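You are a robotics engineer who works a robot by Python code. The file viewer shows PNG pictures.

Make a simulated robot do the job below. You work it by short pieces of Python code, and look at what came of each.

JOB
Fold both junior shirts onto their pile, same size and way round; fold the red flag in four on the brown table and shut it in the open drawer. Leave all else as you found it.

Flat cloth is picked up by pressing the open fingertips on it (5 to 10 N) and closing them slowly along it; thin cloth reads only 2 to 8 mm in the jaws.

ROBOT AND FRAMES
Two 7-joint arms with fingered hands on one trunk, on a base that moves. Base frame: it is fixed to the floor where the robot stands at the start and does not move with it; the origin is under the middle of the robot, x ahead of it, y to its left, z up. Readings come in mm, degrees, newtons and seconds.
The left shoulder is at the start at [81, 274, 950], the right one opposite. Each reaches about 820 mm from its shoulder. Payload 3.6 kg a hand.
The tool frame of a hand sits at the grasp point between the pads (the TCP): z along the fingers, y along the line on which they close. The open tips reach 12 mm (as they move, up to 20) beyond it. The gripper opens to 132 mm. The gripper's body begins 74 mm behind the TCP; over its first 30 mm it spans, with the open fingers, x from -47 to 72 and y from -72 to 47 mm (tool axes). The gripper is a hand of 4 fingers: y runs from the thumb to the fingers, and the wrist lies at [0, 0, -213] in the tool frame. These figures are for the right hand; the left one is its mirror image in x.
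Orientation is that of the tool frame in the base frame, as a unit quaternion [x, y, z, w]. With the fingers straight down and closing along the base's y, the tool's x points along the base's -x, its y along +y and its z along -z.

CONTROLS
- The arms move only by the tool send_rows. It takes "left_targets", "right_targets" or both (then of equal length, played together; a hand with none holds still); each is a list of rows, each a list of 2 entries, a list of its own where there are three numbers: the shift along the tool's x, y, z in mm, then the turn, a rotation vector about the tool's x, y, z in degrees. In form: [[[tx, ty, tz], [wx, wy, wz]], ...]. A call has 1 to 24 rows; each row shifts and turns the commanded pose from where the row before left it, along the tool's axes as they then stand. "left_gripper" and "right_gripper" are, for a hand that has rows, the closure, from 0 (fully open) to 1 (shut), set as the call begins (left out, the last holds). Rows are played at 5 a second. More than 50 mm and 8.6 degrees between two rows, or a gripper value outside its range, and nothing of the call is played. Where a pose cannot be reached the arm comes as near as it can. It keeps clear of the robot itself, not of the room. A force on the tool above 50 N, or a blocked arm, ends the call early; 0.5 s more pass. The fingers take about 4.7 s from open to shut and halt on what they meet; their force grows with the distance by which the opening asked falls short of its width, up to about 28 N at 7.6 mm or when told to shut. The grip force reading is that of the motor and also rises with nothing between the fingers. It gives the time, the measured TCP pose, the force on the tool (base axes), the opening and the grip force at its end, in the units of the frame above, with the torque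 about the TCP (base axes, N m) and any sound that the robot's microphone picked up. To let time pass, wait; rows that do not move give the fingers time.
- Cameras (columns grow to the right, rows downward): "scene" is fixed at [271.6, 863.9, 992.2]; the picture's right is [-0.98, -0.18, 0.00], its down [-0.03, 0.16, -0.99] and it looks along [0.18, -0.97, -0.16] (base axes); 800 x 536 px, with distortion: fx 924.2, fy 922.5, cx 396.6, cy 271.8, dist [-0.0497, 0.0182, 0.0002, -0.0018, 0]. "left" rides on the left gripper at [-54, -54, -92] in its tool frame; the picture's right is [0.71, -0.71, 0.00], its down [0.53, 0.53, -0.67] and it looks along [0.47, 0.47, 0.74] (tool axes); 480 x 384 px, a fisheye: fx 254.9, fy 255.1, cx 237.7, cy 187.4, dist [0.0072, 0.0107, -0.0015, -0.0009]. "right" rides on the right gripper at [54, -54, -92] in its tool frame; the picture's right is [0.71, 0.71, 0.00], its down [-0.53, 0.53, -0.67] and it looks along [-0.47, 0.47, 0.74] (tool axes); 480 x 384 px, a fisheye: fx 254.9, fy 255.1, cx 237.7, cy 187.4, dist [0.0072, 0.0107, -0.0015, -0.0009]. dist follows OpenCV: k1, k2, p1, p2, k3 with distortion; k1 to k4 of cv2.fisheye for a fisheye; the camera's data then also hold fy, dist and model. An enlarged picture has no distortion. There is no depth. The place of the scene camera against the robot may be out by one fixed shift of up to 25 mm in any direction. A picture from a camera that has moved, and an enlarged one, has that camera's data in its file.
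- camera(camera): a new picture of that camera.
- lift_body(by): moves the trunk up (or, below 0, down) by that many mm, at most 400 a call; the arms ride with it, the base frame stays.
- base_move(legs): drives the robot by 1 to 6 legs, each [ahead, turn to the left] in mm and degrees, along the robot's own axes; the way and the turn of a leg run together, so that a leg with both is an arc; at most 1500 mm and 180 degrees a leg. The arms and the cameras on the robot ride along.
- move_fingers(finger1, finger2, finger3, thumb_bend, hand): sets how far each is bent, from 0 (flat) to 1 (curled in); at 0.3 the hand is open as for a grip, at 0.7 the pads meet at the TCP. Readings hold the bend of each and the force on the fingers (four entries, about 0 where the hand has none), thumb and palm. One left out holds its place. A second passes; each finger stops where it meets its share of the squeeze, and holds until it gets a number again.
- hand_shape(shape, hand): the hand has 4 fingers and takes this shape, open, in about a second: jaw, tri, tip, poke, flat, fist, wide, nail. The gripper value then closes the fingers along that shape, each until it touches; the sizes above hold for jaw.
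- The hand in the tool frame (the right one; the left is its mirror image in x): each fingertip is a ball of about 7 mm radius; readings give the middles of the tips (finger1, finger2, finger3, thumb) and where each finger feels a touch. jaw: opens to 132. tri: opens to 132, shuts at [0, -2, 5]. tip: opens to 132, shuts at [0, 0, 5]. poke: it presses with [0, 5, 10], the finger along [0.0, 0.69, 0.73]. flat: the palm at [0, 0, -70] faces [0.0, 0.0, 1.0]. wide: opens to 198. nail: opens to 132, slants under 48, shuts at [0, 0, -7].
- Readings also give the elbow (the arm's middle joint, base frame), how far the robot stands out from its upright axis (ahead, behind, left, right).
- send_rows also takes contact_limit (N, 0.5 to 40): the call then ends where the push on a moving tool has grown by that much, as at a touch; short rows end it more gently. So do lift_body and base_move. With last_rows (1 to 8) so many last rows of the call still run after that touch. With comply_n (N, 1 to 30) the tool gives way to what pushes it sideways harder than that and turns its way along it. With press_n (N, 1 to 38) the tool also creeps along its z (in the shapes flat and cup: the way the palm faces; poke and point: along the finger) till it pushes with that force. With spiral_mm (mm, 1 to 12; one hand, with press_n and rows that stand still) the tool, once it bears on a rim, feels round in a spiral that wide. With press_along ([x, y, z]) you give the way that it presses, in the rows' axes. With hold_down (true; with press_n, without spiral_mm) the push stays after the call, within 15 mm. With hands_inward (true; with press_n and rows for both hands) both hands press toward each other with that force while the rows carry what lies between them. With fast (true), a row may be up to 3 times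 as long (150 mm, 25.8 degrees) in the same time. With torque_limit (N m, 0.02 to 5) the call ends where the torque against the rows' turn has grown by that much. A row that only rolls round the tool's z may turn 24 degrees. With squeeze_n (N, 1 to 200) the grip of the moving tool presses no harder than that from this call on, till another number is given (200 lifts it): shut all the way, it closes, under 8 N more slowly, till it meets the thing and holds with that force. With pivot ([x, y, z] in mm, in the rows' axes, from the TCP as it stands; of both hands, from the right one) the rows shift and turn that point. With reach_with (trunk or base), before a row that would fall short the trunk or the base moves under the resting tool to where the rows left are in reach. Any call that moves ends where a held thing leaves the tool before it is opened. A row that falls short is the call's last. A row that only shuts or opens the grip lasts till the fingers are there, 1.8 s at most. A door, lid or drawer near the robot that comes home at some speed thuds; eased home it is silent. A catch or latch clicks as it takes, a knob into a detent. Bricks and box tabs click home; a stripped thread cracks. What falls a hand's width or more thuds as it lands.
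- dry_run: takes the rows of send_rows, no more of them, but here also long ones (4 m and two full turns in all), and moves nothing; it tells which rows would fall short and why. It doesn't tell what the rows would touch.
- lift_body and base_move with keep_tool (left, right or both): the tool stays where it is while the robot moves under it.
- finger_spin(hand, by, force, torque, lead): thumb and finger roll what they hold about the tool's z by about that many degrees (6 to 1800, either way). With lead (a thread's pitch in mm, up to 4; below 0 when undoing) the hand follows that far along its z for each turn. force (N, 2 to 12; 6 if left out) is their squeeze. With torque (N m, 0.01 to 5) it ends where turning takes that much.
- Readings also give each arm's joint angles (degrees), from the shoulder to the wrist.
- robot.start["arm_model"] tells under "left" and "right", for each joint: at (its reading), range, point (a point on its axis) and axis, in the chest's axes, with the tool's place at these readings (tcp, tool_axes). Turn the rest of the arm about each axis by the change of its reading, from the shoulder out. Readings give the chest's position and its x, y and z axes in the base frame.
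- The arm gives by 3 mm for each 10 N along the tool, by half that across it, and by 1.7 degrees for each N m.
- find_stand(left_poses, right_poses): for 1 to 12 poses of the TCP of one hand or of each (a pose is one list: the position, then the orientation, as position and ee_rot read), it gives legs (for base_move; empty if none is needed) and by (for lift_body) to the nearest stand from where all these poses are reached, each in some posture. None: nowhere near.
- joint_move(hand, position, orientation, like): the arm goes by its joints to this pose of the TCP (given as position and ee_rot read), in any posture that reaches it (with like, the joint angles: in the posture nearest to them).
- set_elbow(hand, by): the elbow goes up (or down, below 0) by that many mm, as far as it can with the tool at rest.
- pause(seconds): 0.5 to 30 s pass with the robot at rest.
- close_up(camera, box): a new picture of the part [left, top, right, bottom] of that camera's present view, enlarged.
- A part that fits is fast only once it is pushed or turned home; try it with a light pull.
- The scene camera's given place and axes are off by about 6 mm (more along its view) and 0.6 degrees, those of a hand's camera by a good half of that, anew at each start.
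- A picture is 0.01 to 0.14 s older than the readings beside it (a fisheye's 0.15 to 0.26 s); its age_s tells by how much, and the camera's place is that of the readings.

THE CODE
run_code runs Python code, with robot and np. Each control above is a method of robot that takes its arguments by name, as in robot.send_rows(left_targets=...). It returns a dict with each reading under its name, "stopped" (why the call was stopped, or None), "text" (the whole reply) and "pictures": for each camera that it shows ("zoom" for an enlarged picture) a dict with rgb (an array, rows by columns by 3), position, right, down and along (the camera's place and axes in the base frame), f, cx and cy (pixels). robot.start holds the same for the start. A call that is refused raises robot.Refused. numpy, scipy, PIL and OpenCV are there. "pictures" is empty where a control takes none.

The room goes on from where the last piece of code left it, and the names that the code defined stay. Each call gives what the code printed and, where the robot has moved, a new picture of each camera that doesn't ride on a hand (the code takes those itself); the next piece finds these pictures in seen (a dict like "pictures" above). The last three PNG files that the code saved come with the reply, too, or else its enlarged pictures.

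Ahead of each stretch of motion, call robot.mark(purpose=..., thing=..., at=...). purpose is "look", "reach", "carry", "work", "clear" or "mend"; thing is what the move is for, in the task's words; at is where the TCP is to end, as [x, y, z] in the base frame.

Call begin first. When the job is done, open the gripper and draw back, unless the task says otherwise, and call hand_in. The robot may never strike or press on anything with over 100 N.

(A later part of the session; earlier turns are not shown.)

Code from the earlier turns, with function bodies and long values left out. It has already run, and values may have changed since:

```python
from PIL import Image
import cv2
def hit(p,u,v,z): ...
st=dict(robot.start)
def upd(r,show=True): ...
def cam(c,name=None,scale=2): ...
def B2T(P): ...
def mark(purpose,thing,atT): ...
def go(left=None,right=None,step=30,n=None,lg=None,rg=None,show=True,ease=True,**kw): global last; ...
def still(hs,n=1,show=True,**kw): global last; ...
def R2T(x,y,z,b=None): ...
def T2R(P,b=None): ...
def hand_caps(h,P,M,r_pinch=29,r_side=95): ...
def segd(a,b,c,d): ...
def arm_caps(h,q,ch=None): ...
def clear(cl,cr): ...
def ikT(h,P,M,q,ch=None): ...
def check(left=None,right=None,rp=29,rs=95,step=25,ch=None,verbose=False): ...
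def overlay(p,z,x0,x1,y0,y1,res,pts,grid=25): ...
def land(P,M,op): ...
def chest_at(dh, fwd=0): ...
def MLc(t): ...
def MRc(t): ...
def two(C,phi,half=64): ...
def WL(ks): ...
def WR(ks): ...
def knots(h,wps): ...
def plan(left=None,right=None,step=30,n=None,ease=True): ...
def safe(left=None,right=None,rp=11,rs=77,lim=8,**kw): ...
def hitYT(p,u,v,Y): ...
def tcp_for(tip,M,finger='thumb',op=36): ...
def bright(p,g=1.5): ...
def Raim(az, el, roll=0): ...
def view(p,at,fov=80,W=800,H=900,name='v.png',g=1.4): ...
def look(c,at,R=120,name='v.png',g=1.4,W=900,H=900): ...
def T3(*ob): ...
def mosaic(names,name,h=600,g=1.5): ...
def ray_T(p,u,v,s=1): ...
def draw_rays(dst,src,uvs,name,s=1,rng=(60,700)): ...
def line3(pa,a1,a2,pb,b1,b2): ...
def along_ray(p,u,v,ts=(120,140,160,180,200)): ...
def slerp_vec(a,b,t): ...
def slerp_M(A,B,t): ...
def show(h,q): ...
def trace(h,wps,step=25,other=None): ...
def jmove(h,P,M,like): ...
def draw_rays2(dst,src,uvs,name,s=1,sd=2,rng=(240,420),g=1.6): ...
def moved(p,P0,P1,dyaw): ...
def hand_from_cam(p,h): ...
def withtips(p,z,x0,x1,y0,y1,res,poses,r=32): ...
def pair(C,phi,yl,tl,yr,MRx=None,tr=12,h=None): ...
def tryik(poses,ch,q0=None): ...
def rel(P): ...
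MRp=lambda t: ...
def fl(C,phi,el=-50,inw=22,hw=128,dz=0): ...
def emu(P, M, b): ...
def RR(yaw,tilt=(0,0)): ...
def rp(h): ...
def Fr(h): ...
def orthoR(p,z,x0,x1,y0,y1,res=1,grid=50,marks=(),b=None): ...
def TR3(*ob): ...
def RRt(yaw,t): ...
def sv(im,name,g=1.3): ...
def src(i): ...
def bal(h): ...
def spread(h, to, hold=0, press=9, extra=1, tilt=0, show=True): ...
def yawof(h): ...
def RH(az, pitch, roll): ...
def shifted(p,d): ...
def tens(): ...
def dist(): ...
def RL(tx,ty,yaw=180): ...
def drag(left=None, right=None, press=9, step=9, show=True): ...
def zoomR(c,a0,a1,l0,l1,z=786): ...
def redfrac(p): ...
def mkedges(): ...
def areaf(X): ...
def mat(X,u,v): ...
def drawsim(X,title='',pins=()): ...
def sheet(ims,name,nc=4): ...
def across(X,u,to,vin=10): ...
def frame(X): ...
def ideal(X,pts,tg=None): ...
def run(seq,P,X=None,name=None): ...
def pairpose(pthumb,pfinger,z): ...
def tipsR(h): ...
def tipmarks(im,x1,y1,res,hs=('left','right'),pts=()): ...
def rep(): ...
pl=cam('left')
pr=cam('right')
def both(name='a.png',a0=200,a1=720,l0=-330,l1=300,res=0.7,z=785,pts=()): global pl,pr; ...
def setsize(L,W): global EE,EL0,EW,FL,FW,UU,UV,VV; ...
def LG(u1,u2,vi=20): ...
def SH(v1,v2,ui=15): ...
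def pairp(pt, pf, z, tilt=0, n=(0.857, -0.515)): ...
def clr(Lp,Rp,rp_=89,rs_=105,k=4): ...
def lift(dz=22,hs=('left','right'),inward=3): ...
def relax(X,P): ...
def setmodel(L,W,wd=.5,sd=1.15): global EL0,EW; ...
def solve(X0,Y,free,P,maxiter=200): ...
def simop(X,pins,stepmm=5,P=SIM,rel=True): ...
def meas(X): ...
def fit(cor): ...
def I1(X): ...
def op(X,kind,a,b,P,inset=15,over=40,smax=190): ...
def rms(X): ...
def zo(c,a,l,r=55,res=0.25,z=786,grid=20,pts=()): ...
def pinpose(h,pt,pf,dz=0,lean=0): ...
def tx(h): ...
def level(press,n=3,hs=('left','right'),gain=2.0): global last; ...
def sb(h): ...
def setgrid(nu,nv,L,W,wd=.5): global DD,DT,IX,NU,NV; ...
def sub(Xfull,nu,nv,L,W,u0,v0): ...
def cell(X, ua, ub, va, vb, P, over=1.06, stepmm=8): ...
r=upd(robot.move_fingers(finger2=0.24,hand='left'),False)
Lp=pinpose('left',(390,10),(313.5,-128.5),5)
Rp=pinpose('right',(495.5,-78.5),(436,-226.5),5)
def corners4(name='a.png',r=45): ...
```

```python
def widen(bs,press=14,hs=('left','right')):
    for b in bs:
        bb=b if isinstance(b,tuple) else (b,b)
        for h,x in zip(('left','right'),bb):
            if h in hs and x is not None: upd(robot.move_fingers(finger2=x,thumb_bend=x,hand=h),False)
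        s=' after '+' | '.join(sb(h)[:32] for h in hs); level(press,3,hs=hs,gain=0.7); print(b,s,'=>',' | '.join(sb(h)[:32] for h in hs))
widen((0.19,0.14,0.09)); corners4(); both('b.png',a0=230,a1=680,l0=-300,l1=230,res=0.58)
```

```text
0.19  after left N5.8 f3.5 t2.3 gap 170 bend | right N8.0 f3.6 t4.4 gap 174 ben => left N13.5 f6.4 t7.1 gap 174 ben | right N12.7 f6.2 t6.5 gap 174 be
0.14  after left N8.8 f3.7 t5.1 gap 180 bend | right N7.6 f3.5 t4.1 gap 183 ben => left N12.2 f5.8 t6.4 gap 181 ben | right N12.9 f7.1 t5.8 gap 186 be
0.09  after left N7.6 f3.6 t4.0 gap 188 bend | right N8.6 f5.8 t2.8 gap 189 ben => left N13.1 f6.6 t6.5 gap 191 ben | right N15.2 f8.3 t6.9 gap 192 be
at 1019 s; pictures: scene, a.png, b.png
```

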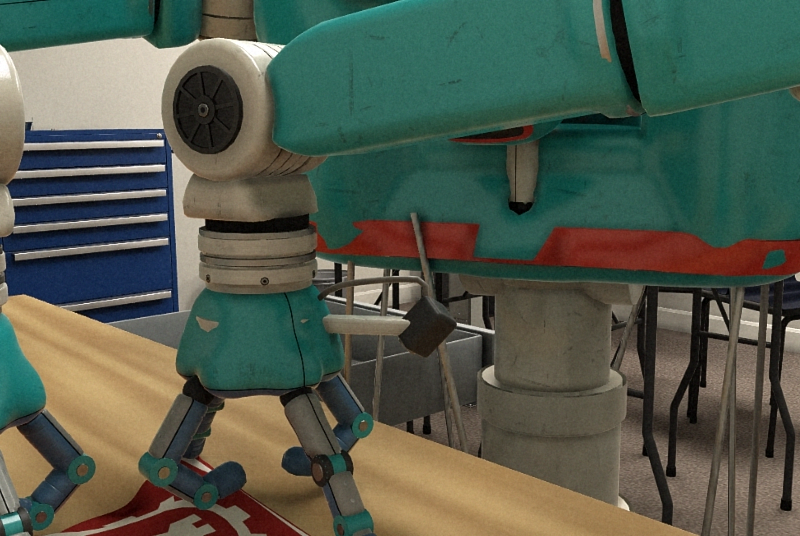

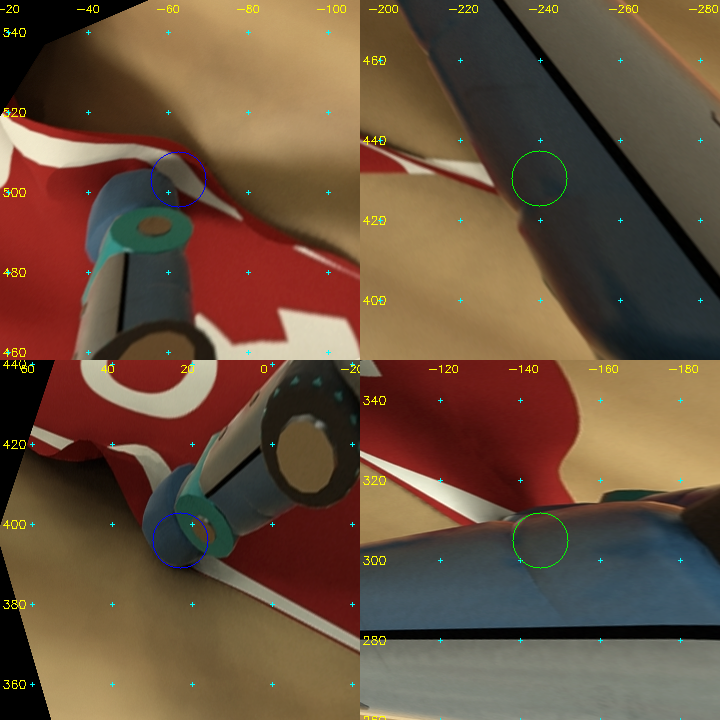

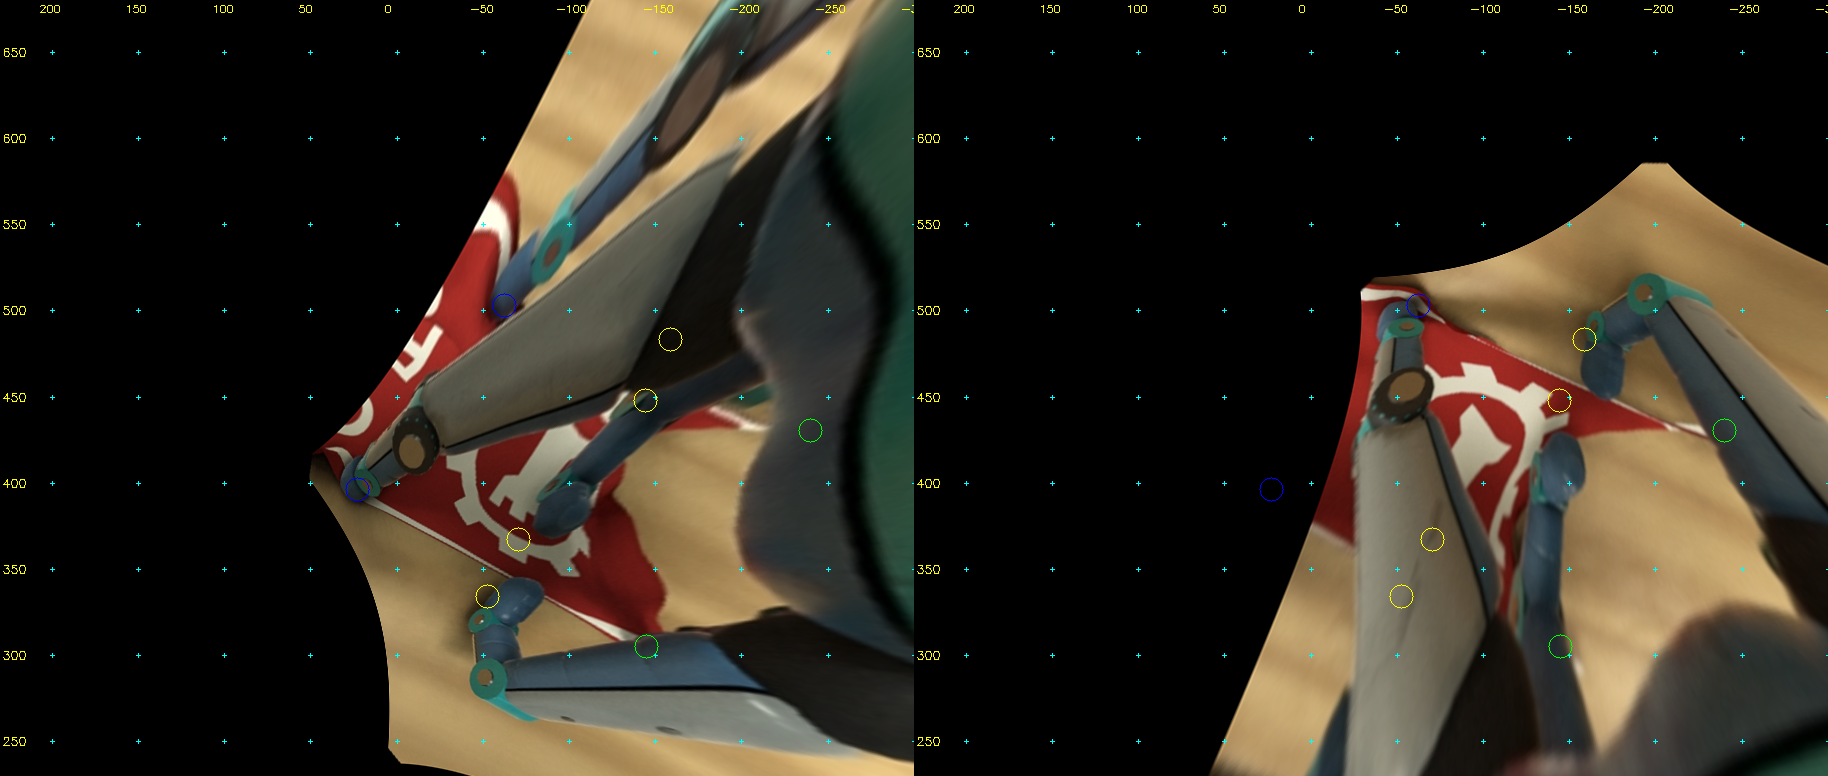

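```python
mark('mend','red flag',R2T(310,-40,785))
last=drag(left=[(322,-47,240)],right=[(508,-172,242)],press=13,step=4); print(sb('left'),'|',sb('right')); both('b.png',a0=200,a1=650,l0=-330,l1=200,res=0.58)
```

```text
n 2 hands (8.1, 'sideA', 'sideB', 0) arms (97.2, 'fore', 'fore', 0) ik err 0.0 q end {'left': [82, 12, -84, 97, -103, 81, 161], 'right': [76, 41, -80, 83, -96, 76, -4]}
None [324.8 -48.2 777.5] [ 505.2 -170.8  779.8] d 218.2 [ 5.1 -2.9 14.3] [-6.1  1.8 13.6] tension (6.0, 5.9) [0.1, 0.0, 0.1, 0.0, 0.0, 0.0] [0.0, 1.1, 0.0, 0.1, 0.0, 0.0]
left N14.3 f7.7 t6.6 gap 191 bend [0.76, 0.06, 0.77, 0.27] | right N13.6 f8.9 t4.7 gap 192 bend [0.77, 0.07, 0.76, 0.3]
at 1022 s; pictures: scene, b.png
```

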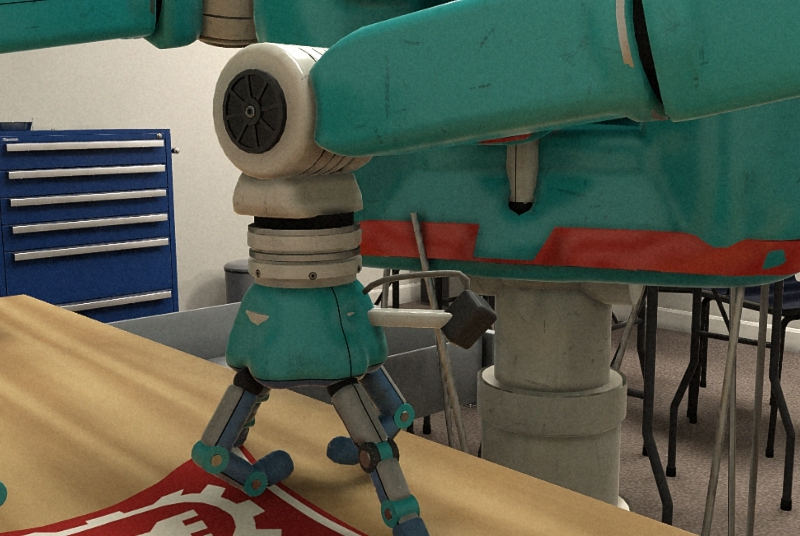

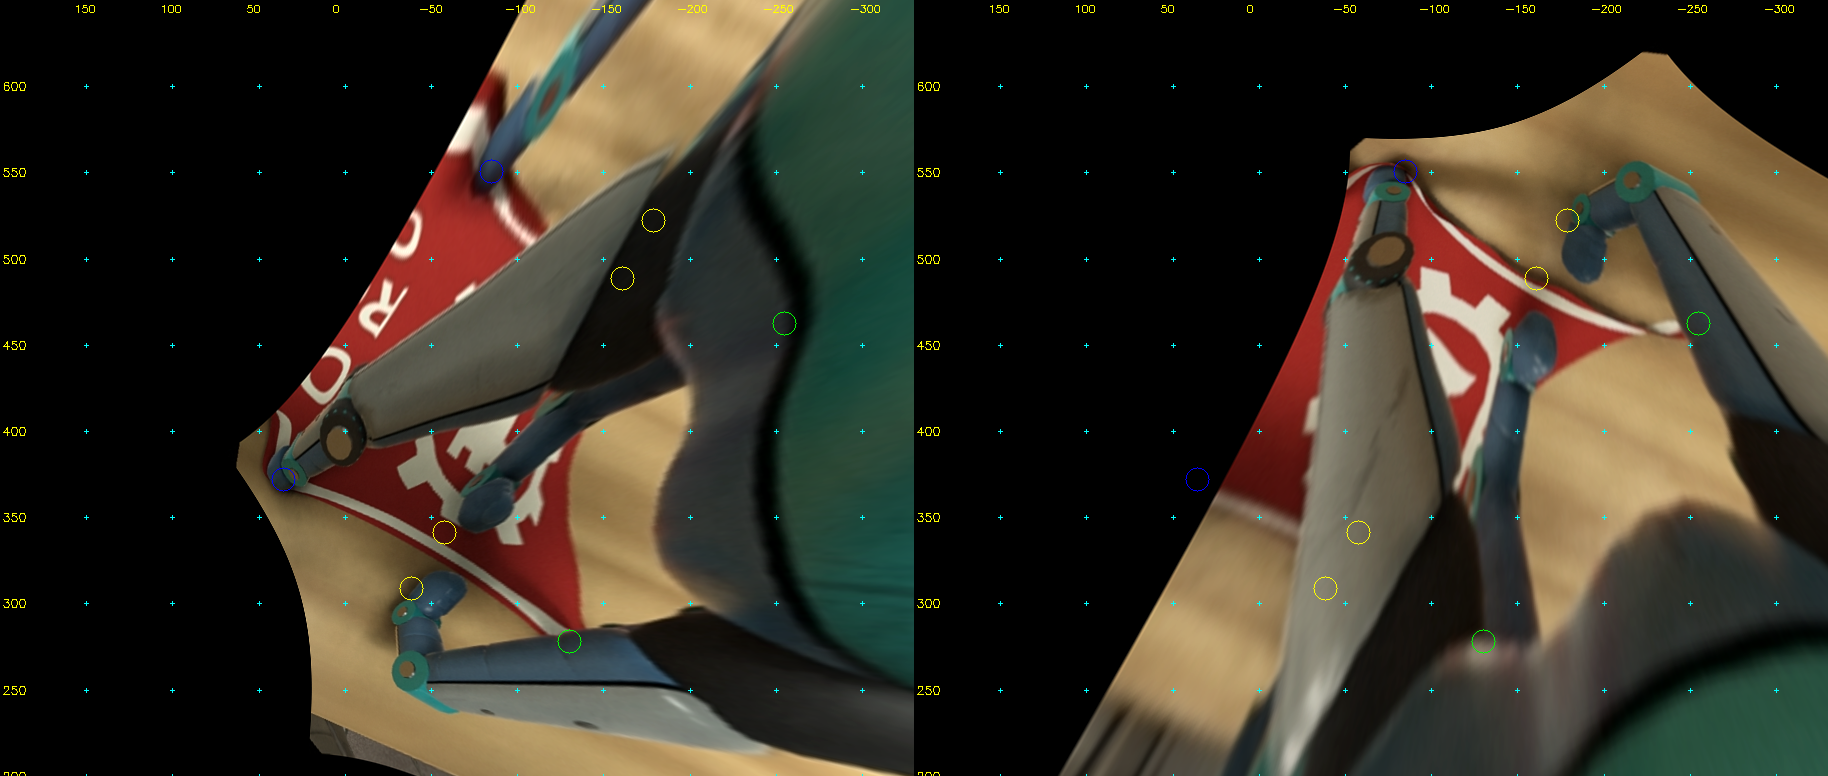

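```python
last=drag(left=[(308,-40,235)],right=[(532,-185,247)],press=14,step=3); print(sb('left'),'|',sb('right')); 
def pd():
    a=tipsR('left');b=tipsR('right'); return 'thumbs %.0f fingers %.0f'%(np.linalg.norm(a[3,:2]-b[3,:2]),np.linalg.norm(a[1,:2]-b[1,:2]))
print(pd()); both('b.png',a0=200,a1=650,l0=-330,l1=200,res=0.58)
```

```text
n 2 hands (36.7, 'sideA', 'sideB', 0) arms (152.8, 'wrist', 'fore', 0) ik err 0.0 q end {'left': [82, 13, -85, 100, -104, 81, 159], 'right': [77, 40, -80, 76, -95, 76, -15]}
None [309.5 -40.2 777.2] [ 532.1 -183.2  778.4] d 264.5 [ 7.7 -3.8 14.3] [-7.6  3.9  9.3] tension (8.6, 8.5) [0.0, 0.1, 0.1, 0.0, 0.1, 0.0] [0.1, 1.5, 0.0, 0.1, 0.3, 0.1]
left N14.3 f8.1 t6.2 gap 192 bend [0.76, 0.06, 0.77, 0.26] | right N9.3 f3.6 t5.7 gap 196 bend [0.77, 0.0, 0.76, 0.3]
thumbs 245 fingers 284
at 1025 s; pictures: scene, b.png
```

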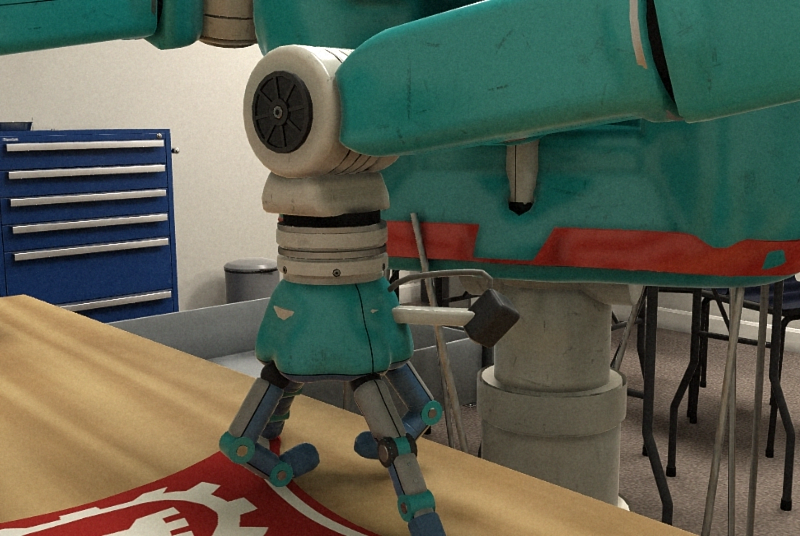

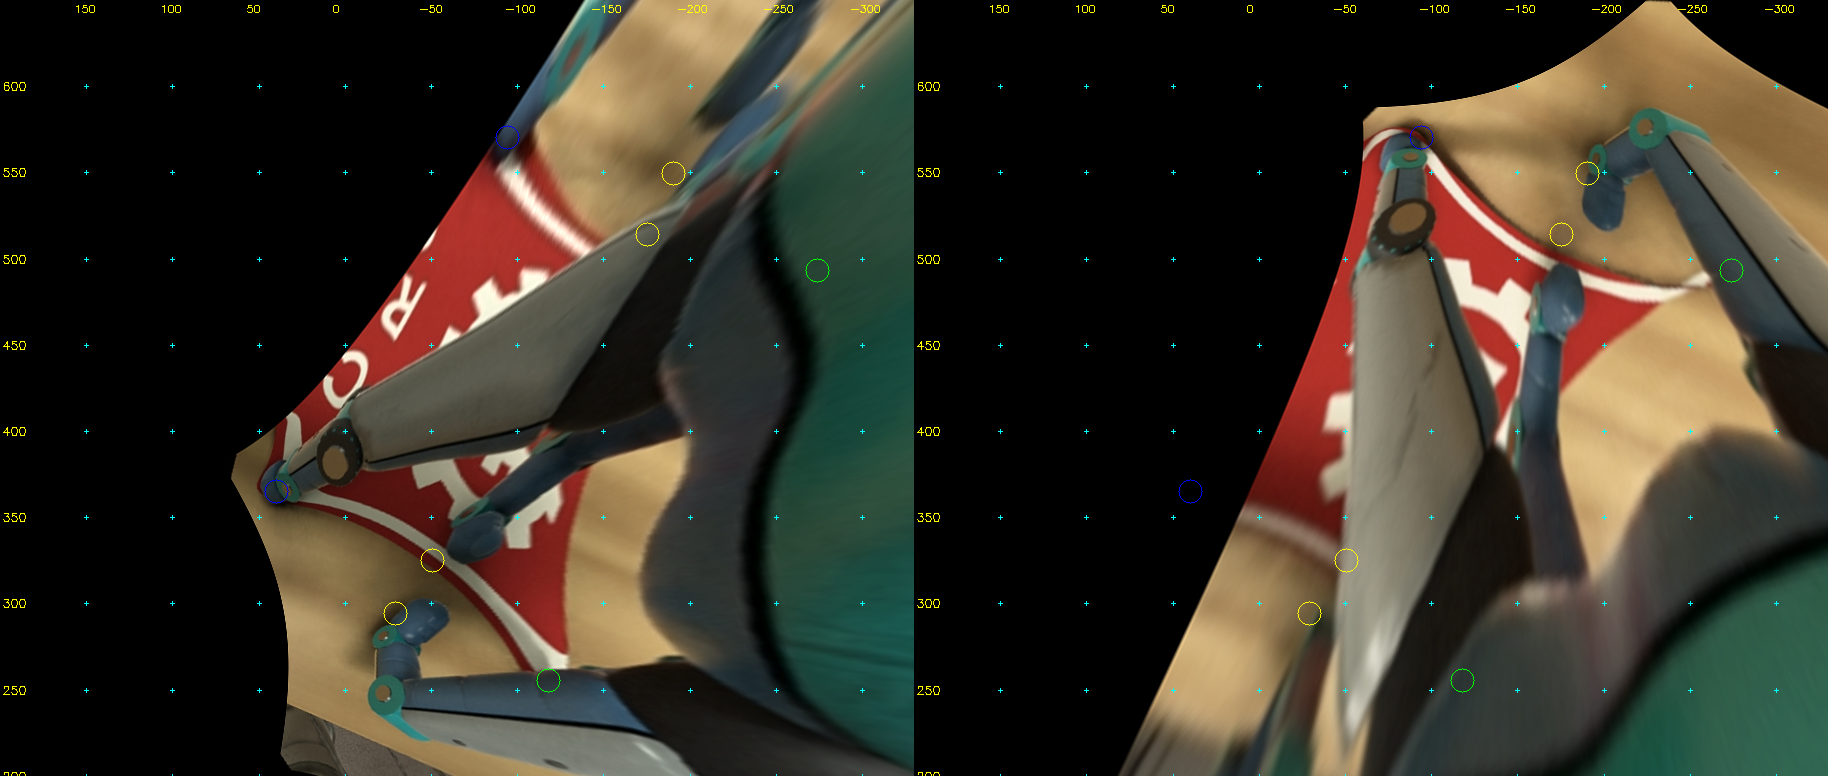

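```python
r=upd(robot.pause(seconds=1),False); print(tens(),Fr('left'),Fr('right'),rp('left'),rp('right')); pA,pB,sA=cam('left'),cam('right'),cam('scene')
r=upd(robot.pause(seconds=10),False); print(tens(),Fr('left'),Fr('right'),rp('left'),rp('right'),pd())
both('b.png',a0=200,a1=650,l0=-330,l1=200,res=0.58); sB=cam('scene')
dd=lambda a,b: np.clip(abs(a['rgb'].astype(int)-b['rgb'])*3,0,255).astype(np.uint8)
Image.fromarray(np.hstack([dd(pl,pA),dd(pr,pB),dd(sA,sB)[-384:,:600]])).save('d.png')
```

```text
(8.5, 8.2) [ 7.7 -3.6 14.3] [-7.5  3.6  8.9] [309.5 -40.2 777.2] [ 532.2 -183.2  778.2]
(8.7, 8.1) [ 8.  -3.6 14.4] [-7.3  3.6  9.1] [309.5 -40.2 777.2] [ 532.2 -183.3  778.1] thumbs 245 fingers 285
at 1036 s; pictures: scene, b.png, d.png
```

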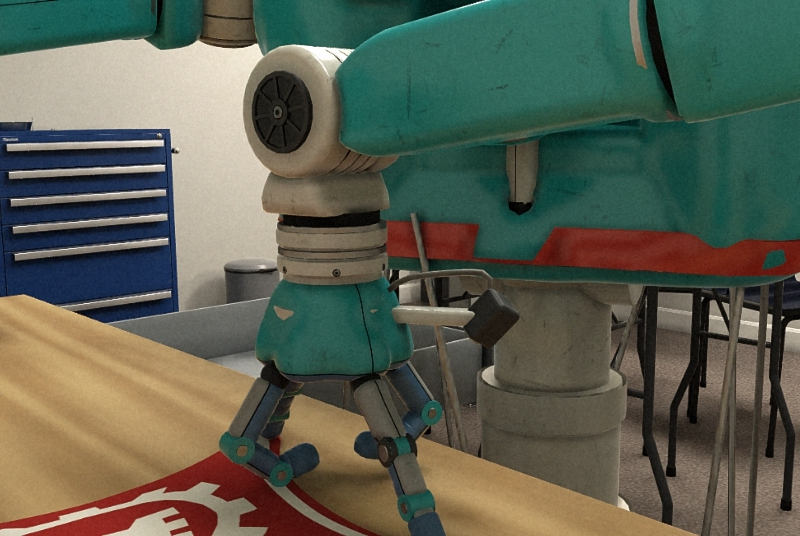

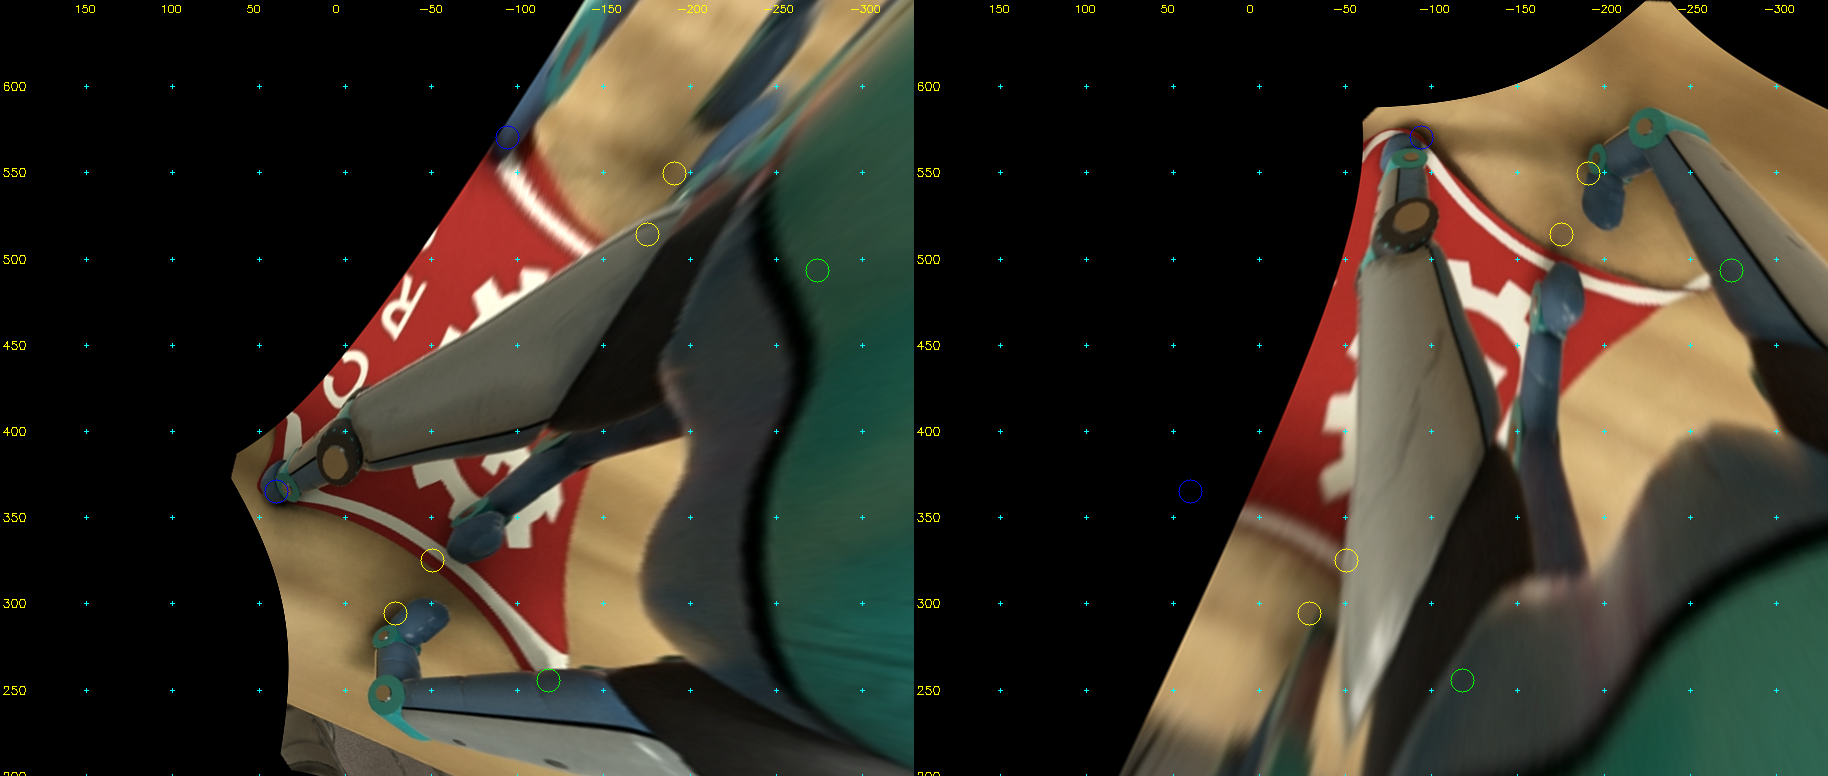

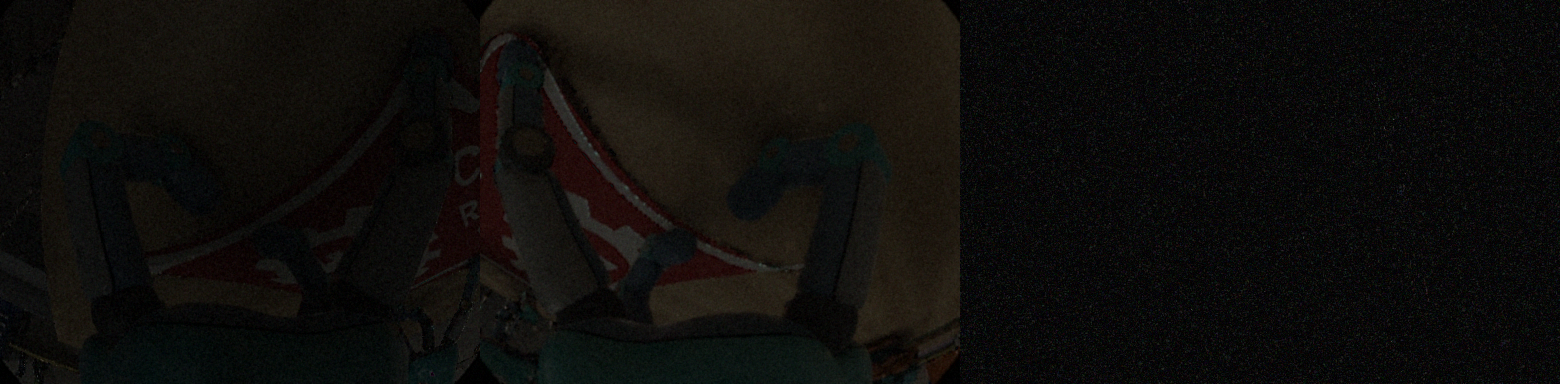

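```python
def centreT(p):
    a=p['rgb'].astype(int); m=(a[...,0]>1.9*a[...,1])&(a[...,0]>1.9*a[...,2])&(abs(a[...,1]-a[...,2])<18)&(a[...,0]>70); v,u=np.nonzero(m); return B2T(hit(p,np.median(u),np.median(v),790))
ims=[]
for k in ('v1','g1L','g1R','h1L','h1R','g2'):
    p=globals()[k]; c=centreT(p); b=np.array([c[0]-0,c[1],0.]); im=orthoR(p,790,-230,230,-230,230,res=0.75,grid=50,b=b); cv2.putText(im,k,(300,40),0,1,(0,255,0),2); ims.append(im); print(k,c.round())
sv(np.vstack([np.hstack(ims[:3]),np.hstack(ims[3:])]),'a.png',1.15)
```

```text
v1 [ 487. 1091.  790.]
g1L [256. 649. 790.]
g1R [260. 609. 790.]
h1L [212. 906. 790.]
h1R [217. 801. 790.]
g2 [303. 604. 790.]
at 1036 s; pictures: a.png
```

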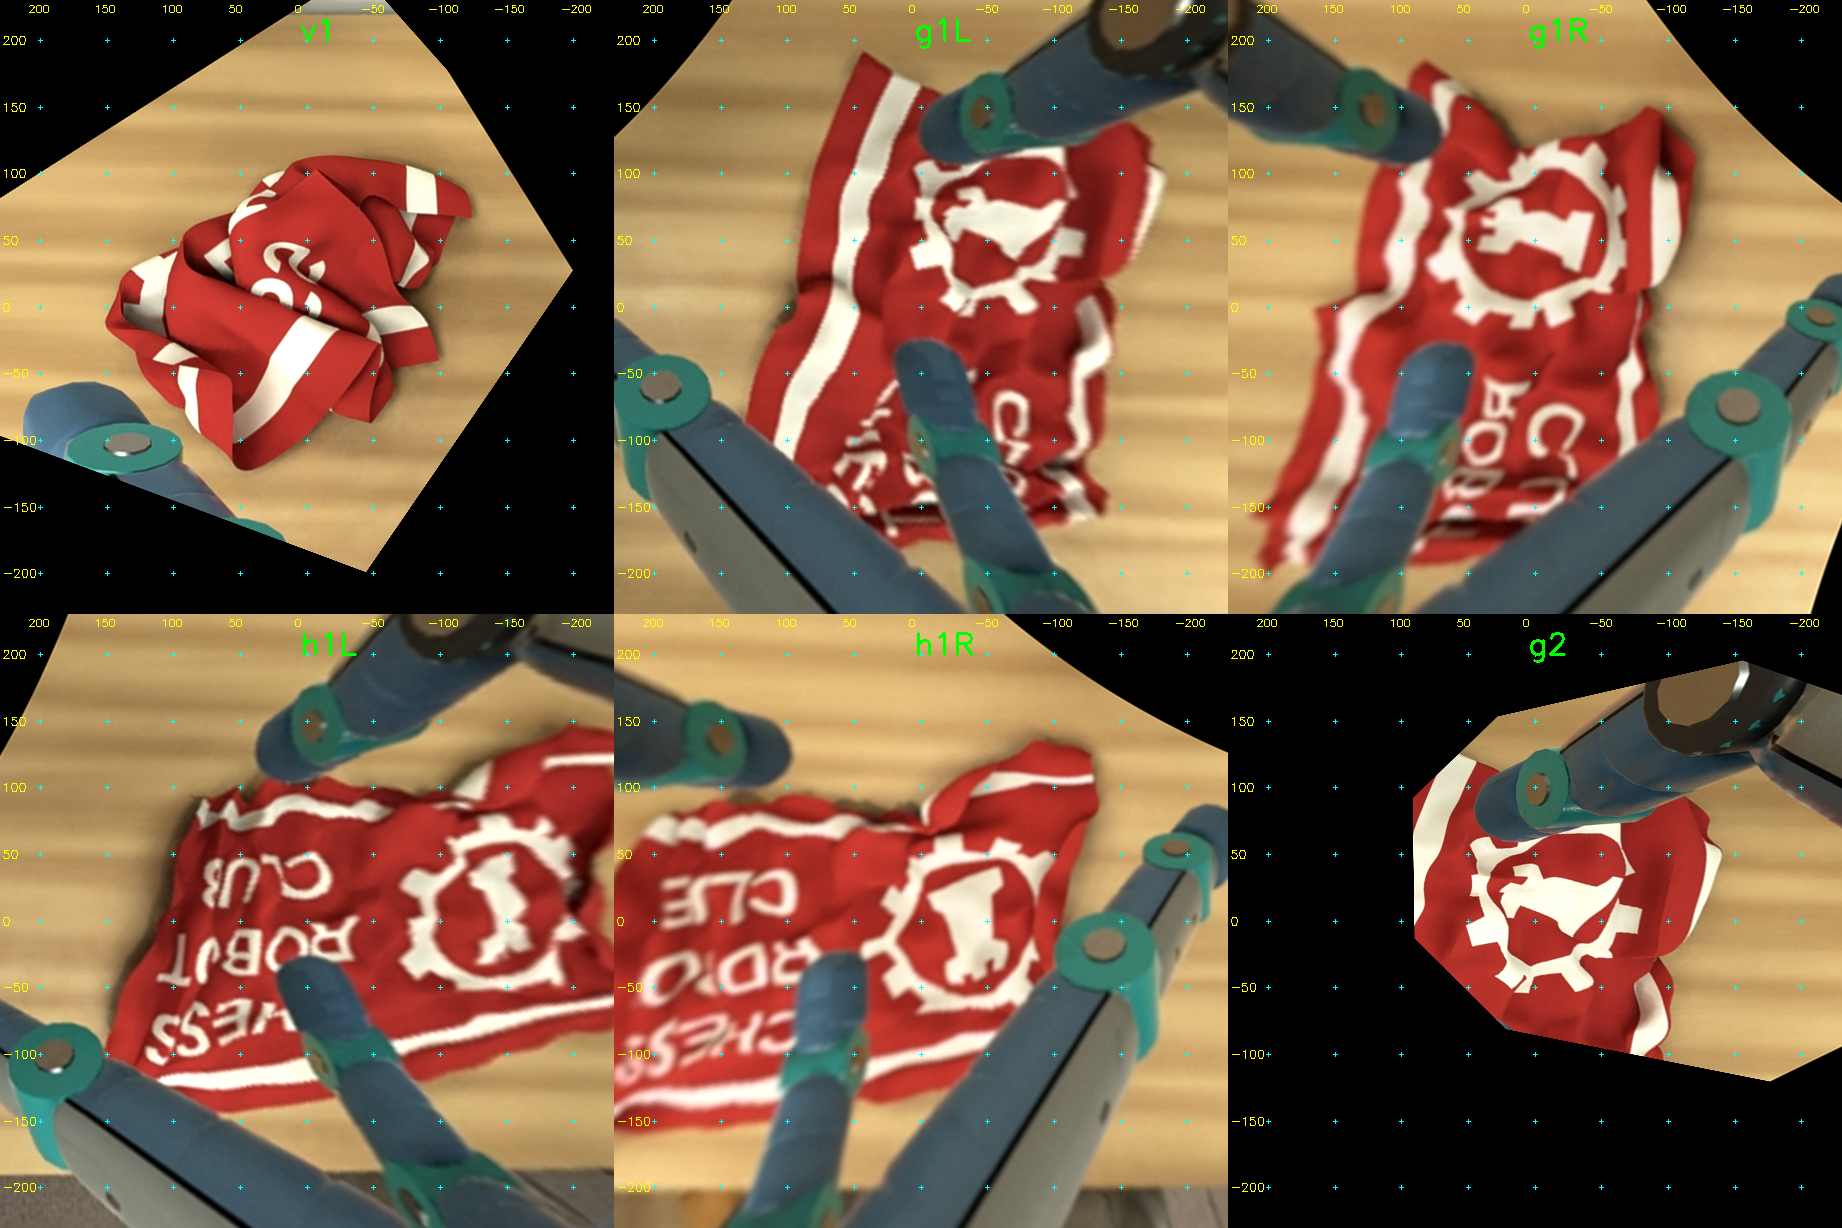

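```python
level(17,3,gain=0.6); print(sb('left'),'|',sb('right'))
last=drag(left=[(302,-36,234)],right=[(546,-190,248)],press=17,step=2.5); print(sb('left'),'|',sb('right')); print(pd()); both('b.png',a0=200,a1=650,l0=-330,l1=200,res=0.58)
```

```text
left N16.5 f9.5 t7.0 gap 192 bend [0.76, 0.06, 0.77, 0.26] | right N15.1 f4.5 t10.6 gap 197 bend [0.77, 0.0, 0.76, 0.19]
n 1 hands (81.8, 'sideA', 'sideB', 0) arms (190.2, 'wrist', 'fore', 0) ik err 0.0 q end {'left': [81, 14, -85, 102, -104, 81, 159], 'right': [77, 38, -80, 71, -94, 76, -20]}
stopped in row 7 (left hand): the held thing left the tool; the commanded pose is now the measured one [304.5 -35.4 778.2] [ 546.5 -187.8  778.6] d 285.9 [1.1 2.5 9.2] [-0.8 -1.3  2.1] tension (-0.4, -0.0) [0.0, 0.0, 0.1, 0.0, 7.7, 0.0] [0.1, 0.6, 0.0, 0.1, 0.0, 0.0]
left N9.2 f1.6 t7.6 gap 187 bend [0.76, 0.06, 0.77, 0.24] | right N2.1 f1.6 t0.5 gap 196 bend [0.77, 0.0, 0.76, 0.17]
thumbs 264 fingers 309
at 1039 s; pictures: scene, b.png
```

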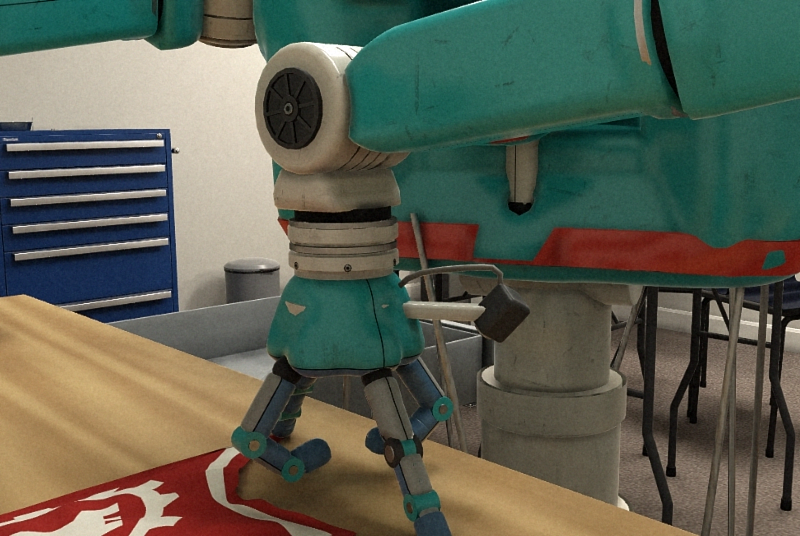

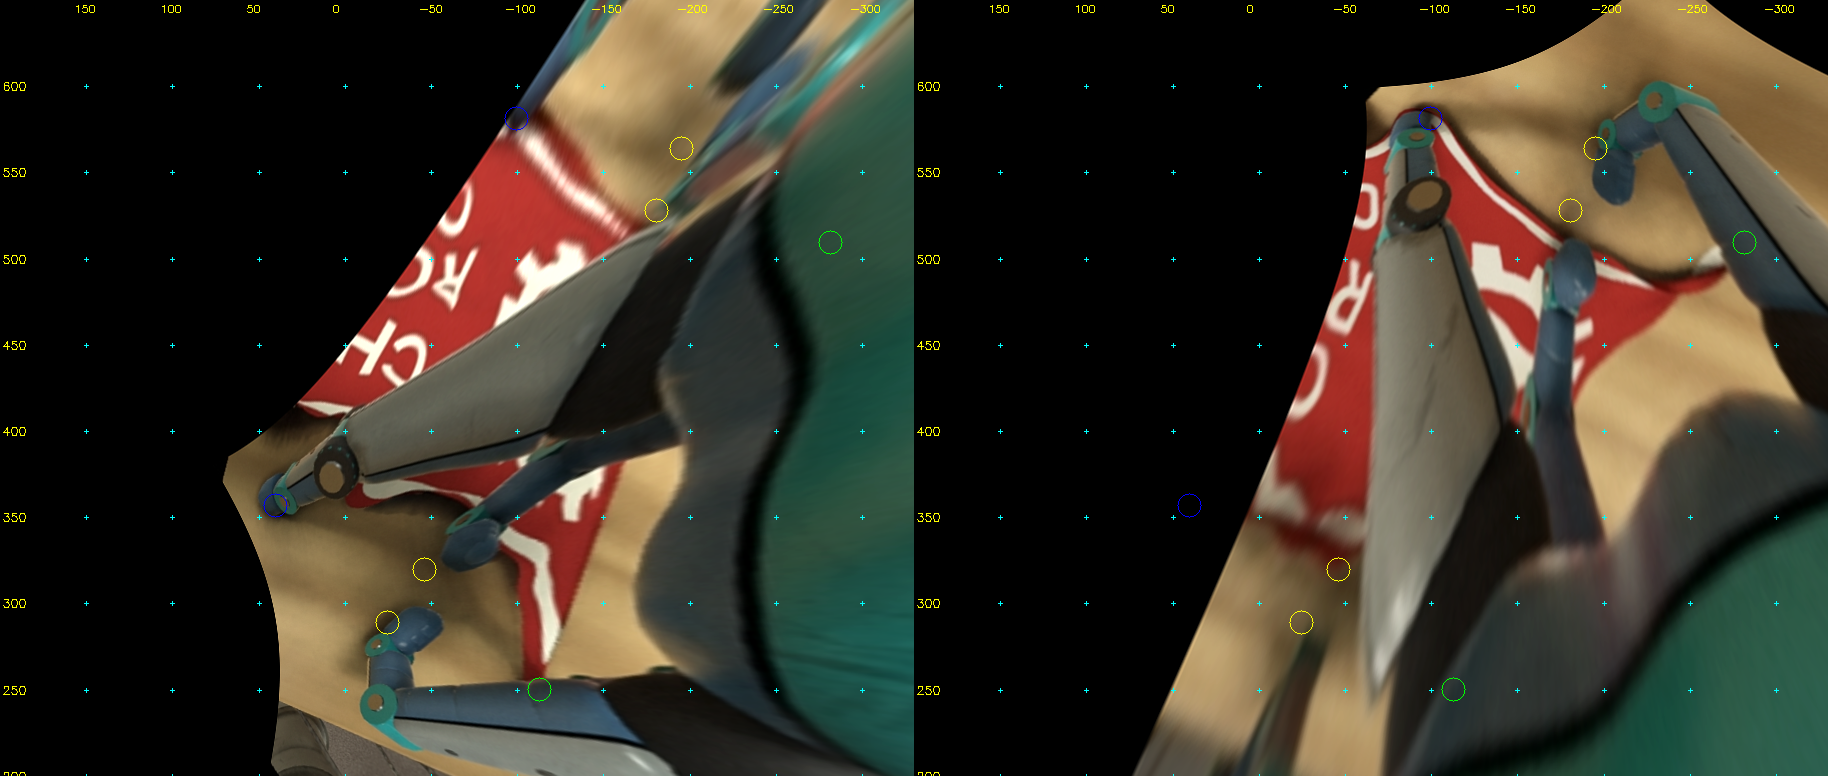

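```python
mark('mend','red flag',R2T(400,100,930))
lift(); print(last['stopped'])
if last['stopped']: lift(15); print(last['stopped'])
safe(left=[(R2T(385,110,960),RR(215))],right=[(R2T(540,-130,960),RR(215))],rp=95,rs=67,step=28)
both('b.png',a0=200,a1=680,l0=-330,l1=230,res=0.6)
```

```text
stopped in row 2 (right hand): the held thing left the tool; the commanded pose is now the measured one
None
n 8 hands (120.6, 'sideA', 'sideB', 2) arms (184.0, 'wrist', 'fore', 0) ik err 0.0 q end {'left': [90, 46, -67, 113, -82, 94, 121], 'right': [94, 38, -73, 74, -83, 93, 20]}
[6 rows] every row is in reach
t=1043.2 stop=None baseT=[-192.8  647.9   23.6] chestz=1096.3
 left: T=[115.3 903.2 959.5] z_ax=[-0.   -0.01 -1.  ] y_ax=[-0.52 -0.85  0.01] F=[-0.5 -0.1  0. ] open=83.5 ff=0.1 q=[90, 46, -67, 113, -82, 94, 121]
 right: T=[353.7 745.4 960.1] z_ax=[-0.  0. -1.] y_ax=[-0.52 -0.85 -0.  ] F=[-0.7 -0.4 -0.5] open=81.5 ff=0.1 q=[94, 38, -73, 74, -84, 93, 20]
  >> stops so far: 2, the hardest at 73 N
at 1043 s; pictures: scene, b.png
```

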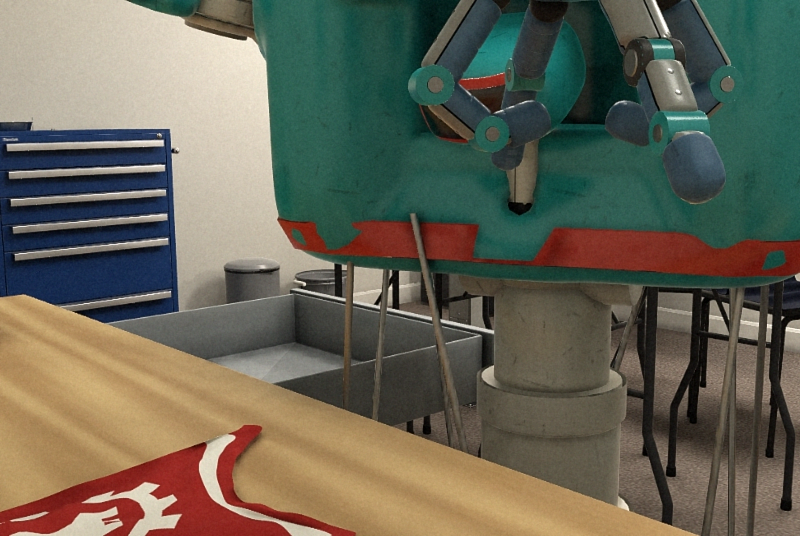

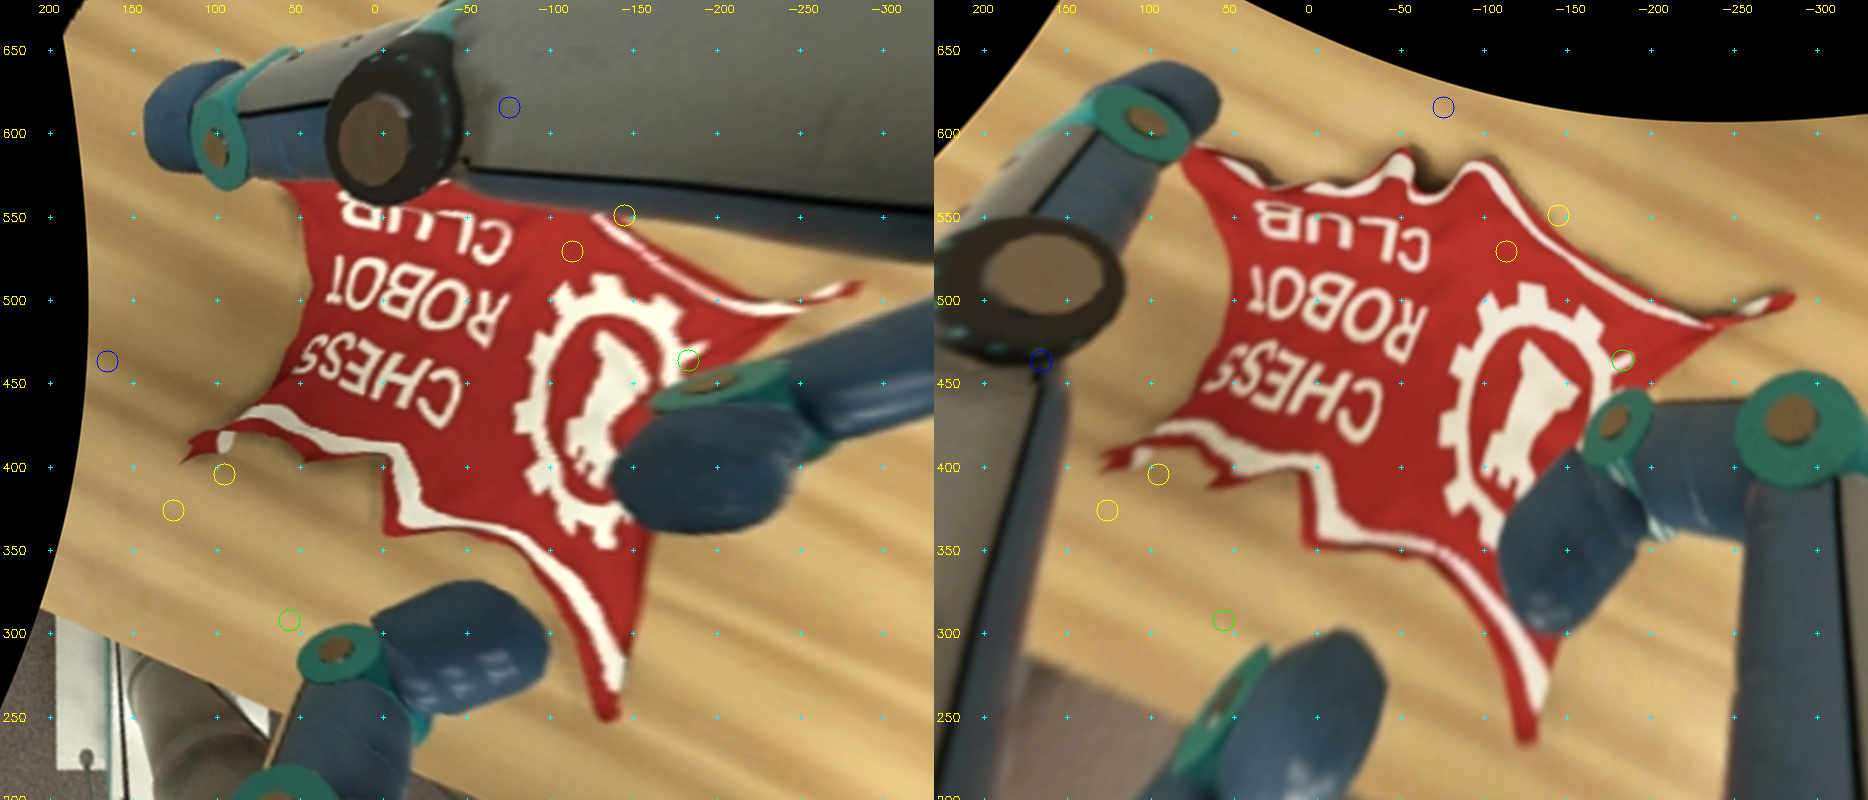

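```python
setgrid(21,14,450,300)
cor4=[((0,0),(470,200)),((10,32),(468,178)),((0,90),(495,128)),((0,150),(535,95)),((0,220),(585,88)),((0,268),(630,90)),((0,300),(638,80)),
((60,0),(462,140)),((125,0),(425,128)),((125,32),(443,115)),((200,0),(415,62)),((275,0),(380,15)),((335,0),(340,-45)),((390,0),(318,-95)),((450,0),(300,-138)),((450,35),(308,-146)),((450,90),(360,-125)),((450,150),(405,-117)),((450,220),(436,-160)),((450,300),(440,-240)),
((365,300),(478,-165)),((275,300),(503,-85)),((165,300),(588,-28)),((80,300),(590,30)),((345,150),(410,-75)),((265,150),(420,-25)),((215,95),(440,30)),((215,150),(478,-12)),((215,205),(530,-18)),((50,150),(527,85)),((60,95),(500,105)),((80,205),(565,60)),((345,75),(350,-70)),((345,225),(462,-105))]
XS4=fit(cor4); print(meas(XS4))
pa=[((390,10),(396,23)),((313,-130),(305,-144)),((495,-75),(503,-62)),((436,-227),(431,-239))]
pb=[((396,23),(372,36)),((305,-144),(278,-130)),((503,-62),(551,-85)),((431,-239),(463,-255))]
pc_=[((372,36),(365,40)),((278,-130),(256,-118)),((551,-85),(570,-94)),((463,-255),(494,-274))]
def sag(X,a,b,pts):
    a=np.array(a,float);b=np.array(b,float); d=(b-a)/np.linalg.norm(b-a); return [round(float(abs(np.cross(d,mat(X,*p)-a)))) for p in pts]
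ims=[]
for f,k,b in ((.04,1,.8),(.04,.4,.8),(.07,.4,.8),(.07,1,.8),(.1,.4,.8),(.07,.2,.8),(.07,.4,.6),(.1,.4,.6)):
    P=dict(f=f,b=b,eps=.3,k=k,mu=.0003,fmax=99)
    X,F0,_=simop(XS4,pa,P=P,rel=False); X,F1,_=simop(X,pb,P=P,rel=False); s1=sag(X,(372,36),(278,-130),[(355,30)]); X,F2,_=simop(X,pc_,P=P,rel=False)
    s2=sag(X,(365,40),(256,-118),[(355,30)])+sag(X,(570,-94),(494,-274),[(355,270)])+sag(X,(256,-118),(494,-274),[(450,150)])
    Xr,_=solve(X,X.copy(),np.ones(len(X),bool),P)
    print(f,k,b,F0,F1,s1,F2,s2,[float(v) for v in meas(Xr)],'gear',np.linalg.norm(mat(Xr,345,75)-mat(Xr,345,225)).round(),np.linalg.norm(mat(Xr,270,150)-mat(Xr,420,150)).round()); ims.append(drawsim(Xr,'',pc_))
sheet(ims,'sim.png')
```

```text
(np.float64(174.0), np.float64(251.0), 53183)
0.04 1 0.8 [6.2 6.1 1.4 1.5] [6.6 6.6 1.2 0.8] [1] [10.2 11.9  5.5  6.9] [7, 31, 17] [194.0, 280.0, 63218.0] gear 146.0 142.0
0.04 0.4 0.8 [2.8 2.7 0.8 1. ] [3.  3.1 1.1 0.8] [5] [4.6 5.3 3.  3.3] [10, 33, 25] [197.0, 272.0, 61839.0] gear 146.0 130.0
0.07 0.4 0.8 [3.3 3.2 1.3 1.5] [3.5 3.6 1.9 1.2] [9] [5.2 6.  3.7 4. ] [13, 36, 31] [195.0, 261.0, 59384.0] gear 144.0 119.0
0.07 1 0.8 [6.5 6.4 1.7 1.9] [7.  7.1 2.  1.4] [3] [10.6 12.4  6.2  7.6] [8, 33, 21] [195.0, 274.0, 62066.0] gear 146.0 135.0
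0.1 0.4 0.8 [3.7 3.6 1.6 1.9] [4.1 4.1 2.6 1.6] [12] [6.  6.7 4.5 4.7] [15, 39, 36] [196.0, 254.0, 57764.0] gear 142.0 111.0
0.07 0.2 0.8 [2.1 2.  1.  1.2] [2.4 2.4 1.7 1. ] [15] [3.4 3.8 2.8 2.8] [19, 42, 40] [187.0, 251.0, 56266.0] gear 141.0 104.0
0.07 0.4 0.6 [3.1 3.  1.1 1.3] [3.3 3.4 1.7 1. ] [8] [5.1 5.8 3.6 3.8] [12, 36, 29] [199.0, 277.0, 63862.0] gear 145.0 121.0
0.1 0.4 0.6 [3.5 3.4 1.5 1.7] [3.8 3.9 2.3 1.3] [11] [5.7 6.4 4.2 4.4] [15, 39, 34] [191.0, 271.0, 61743.0] gear 143.0 112.0
at 1043 s; pictures: sim.png
```

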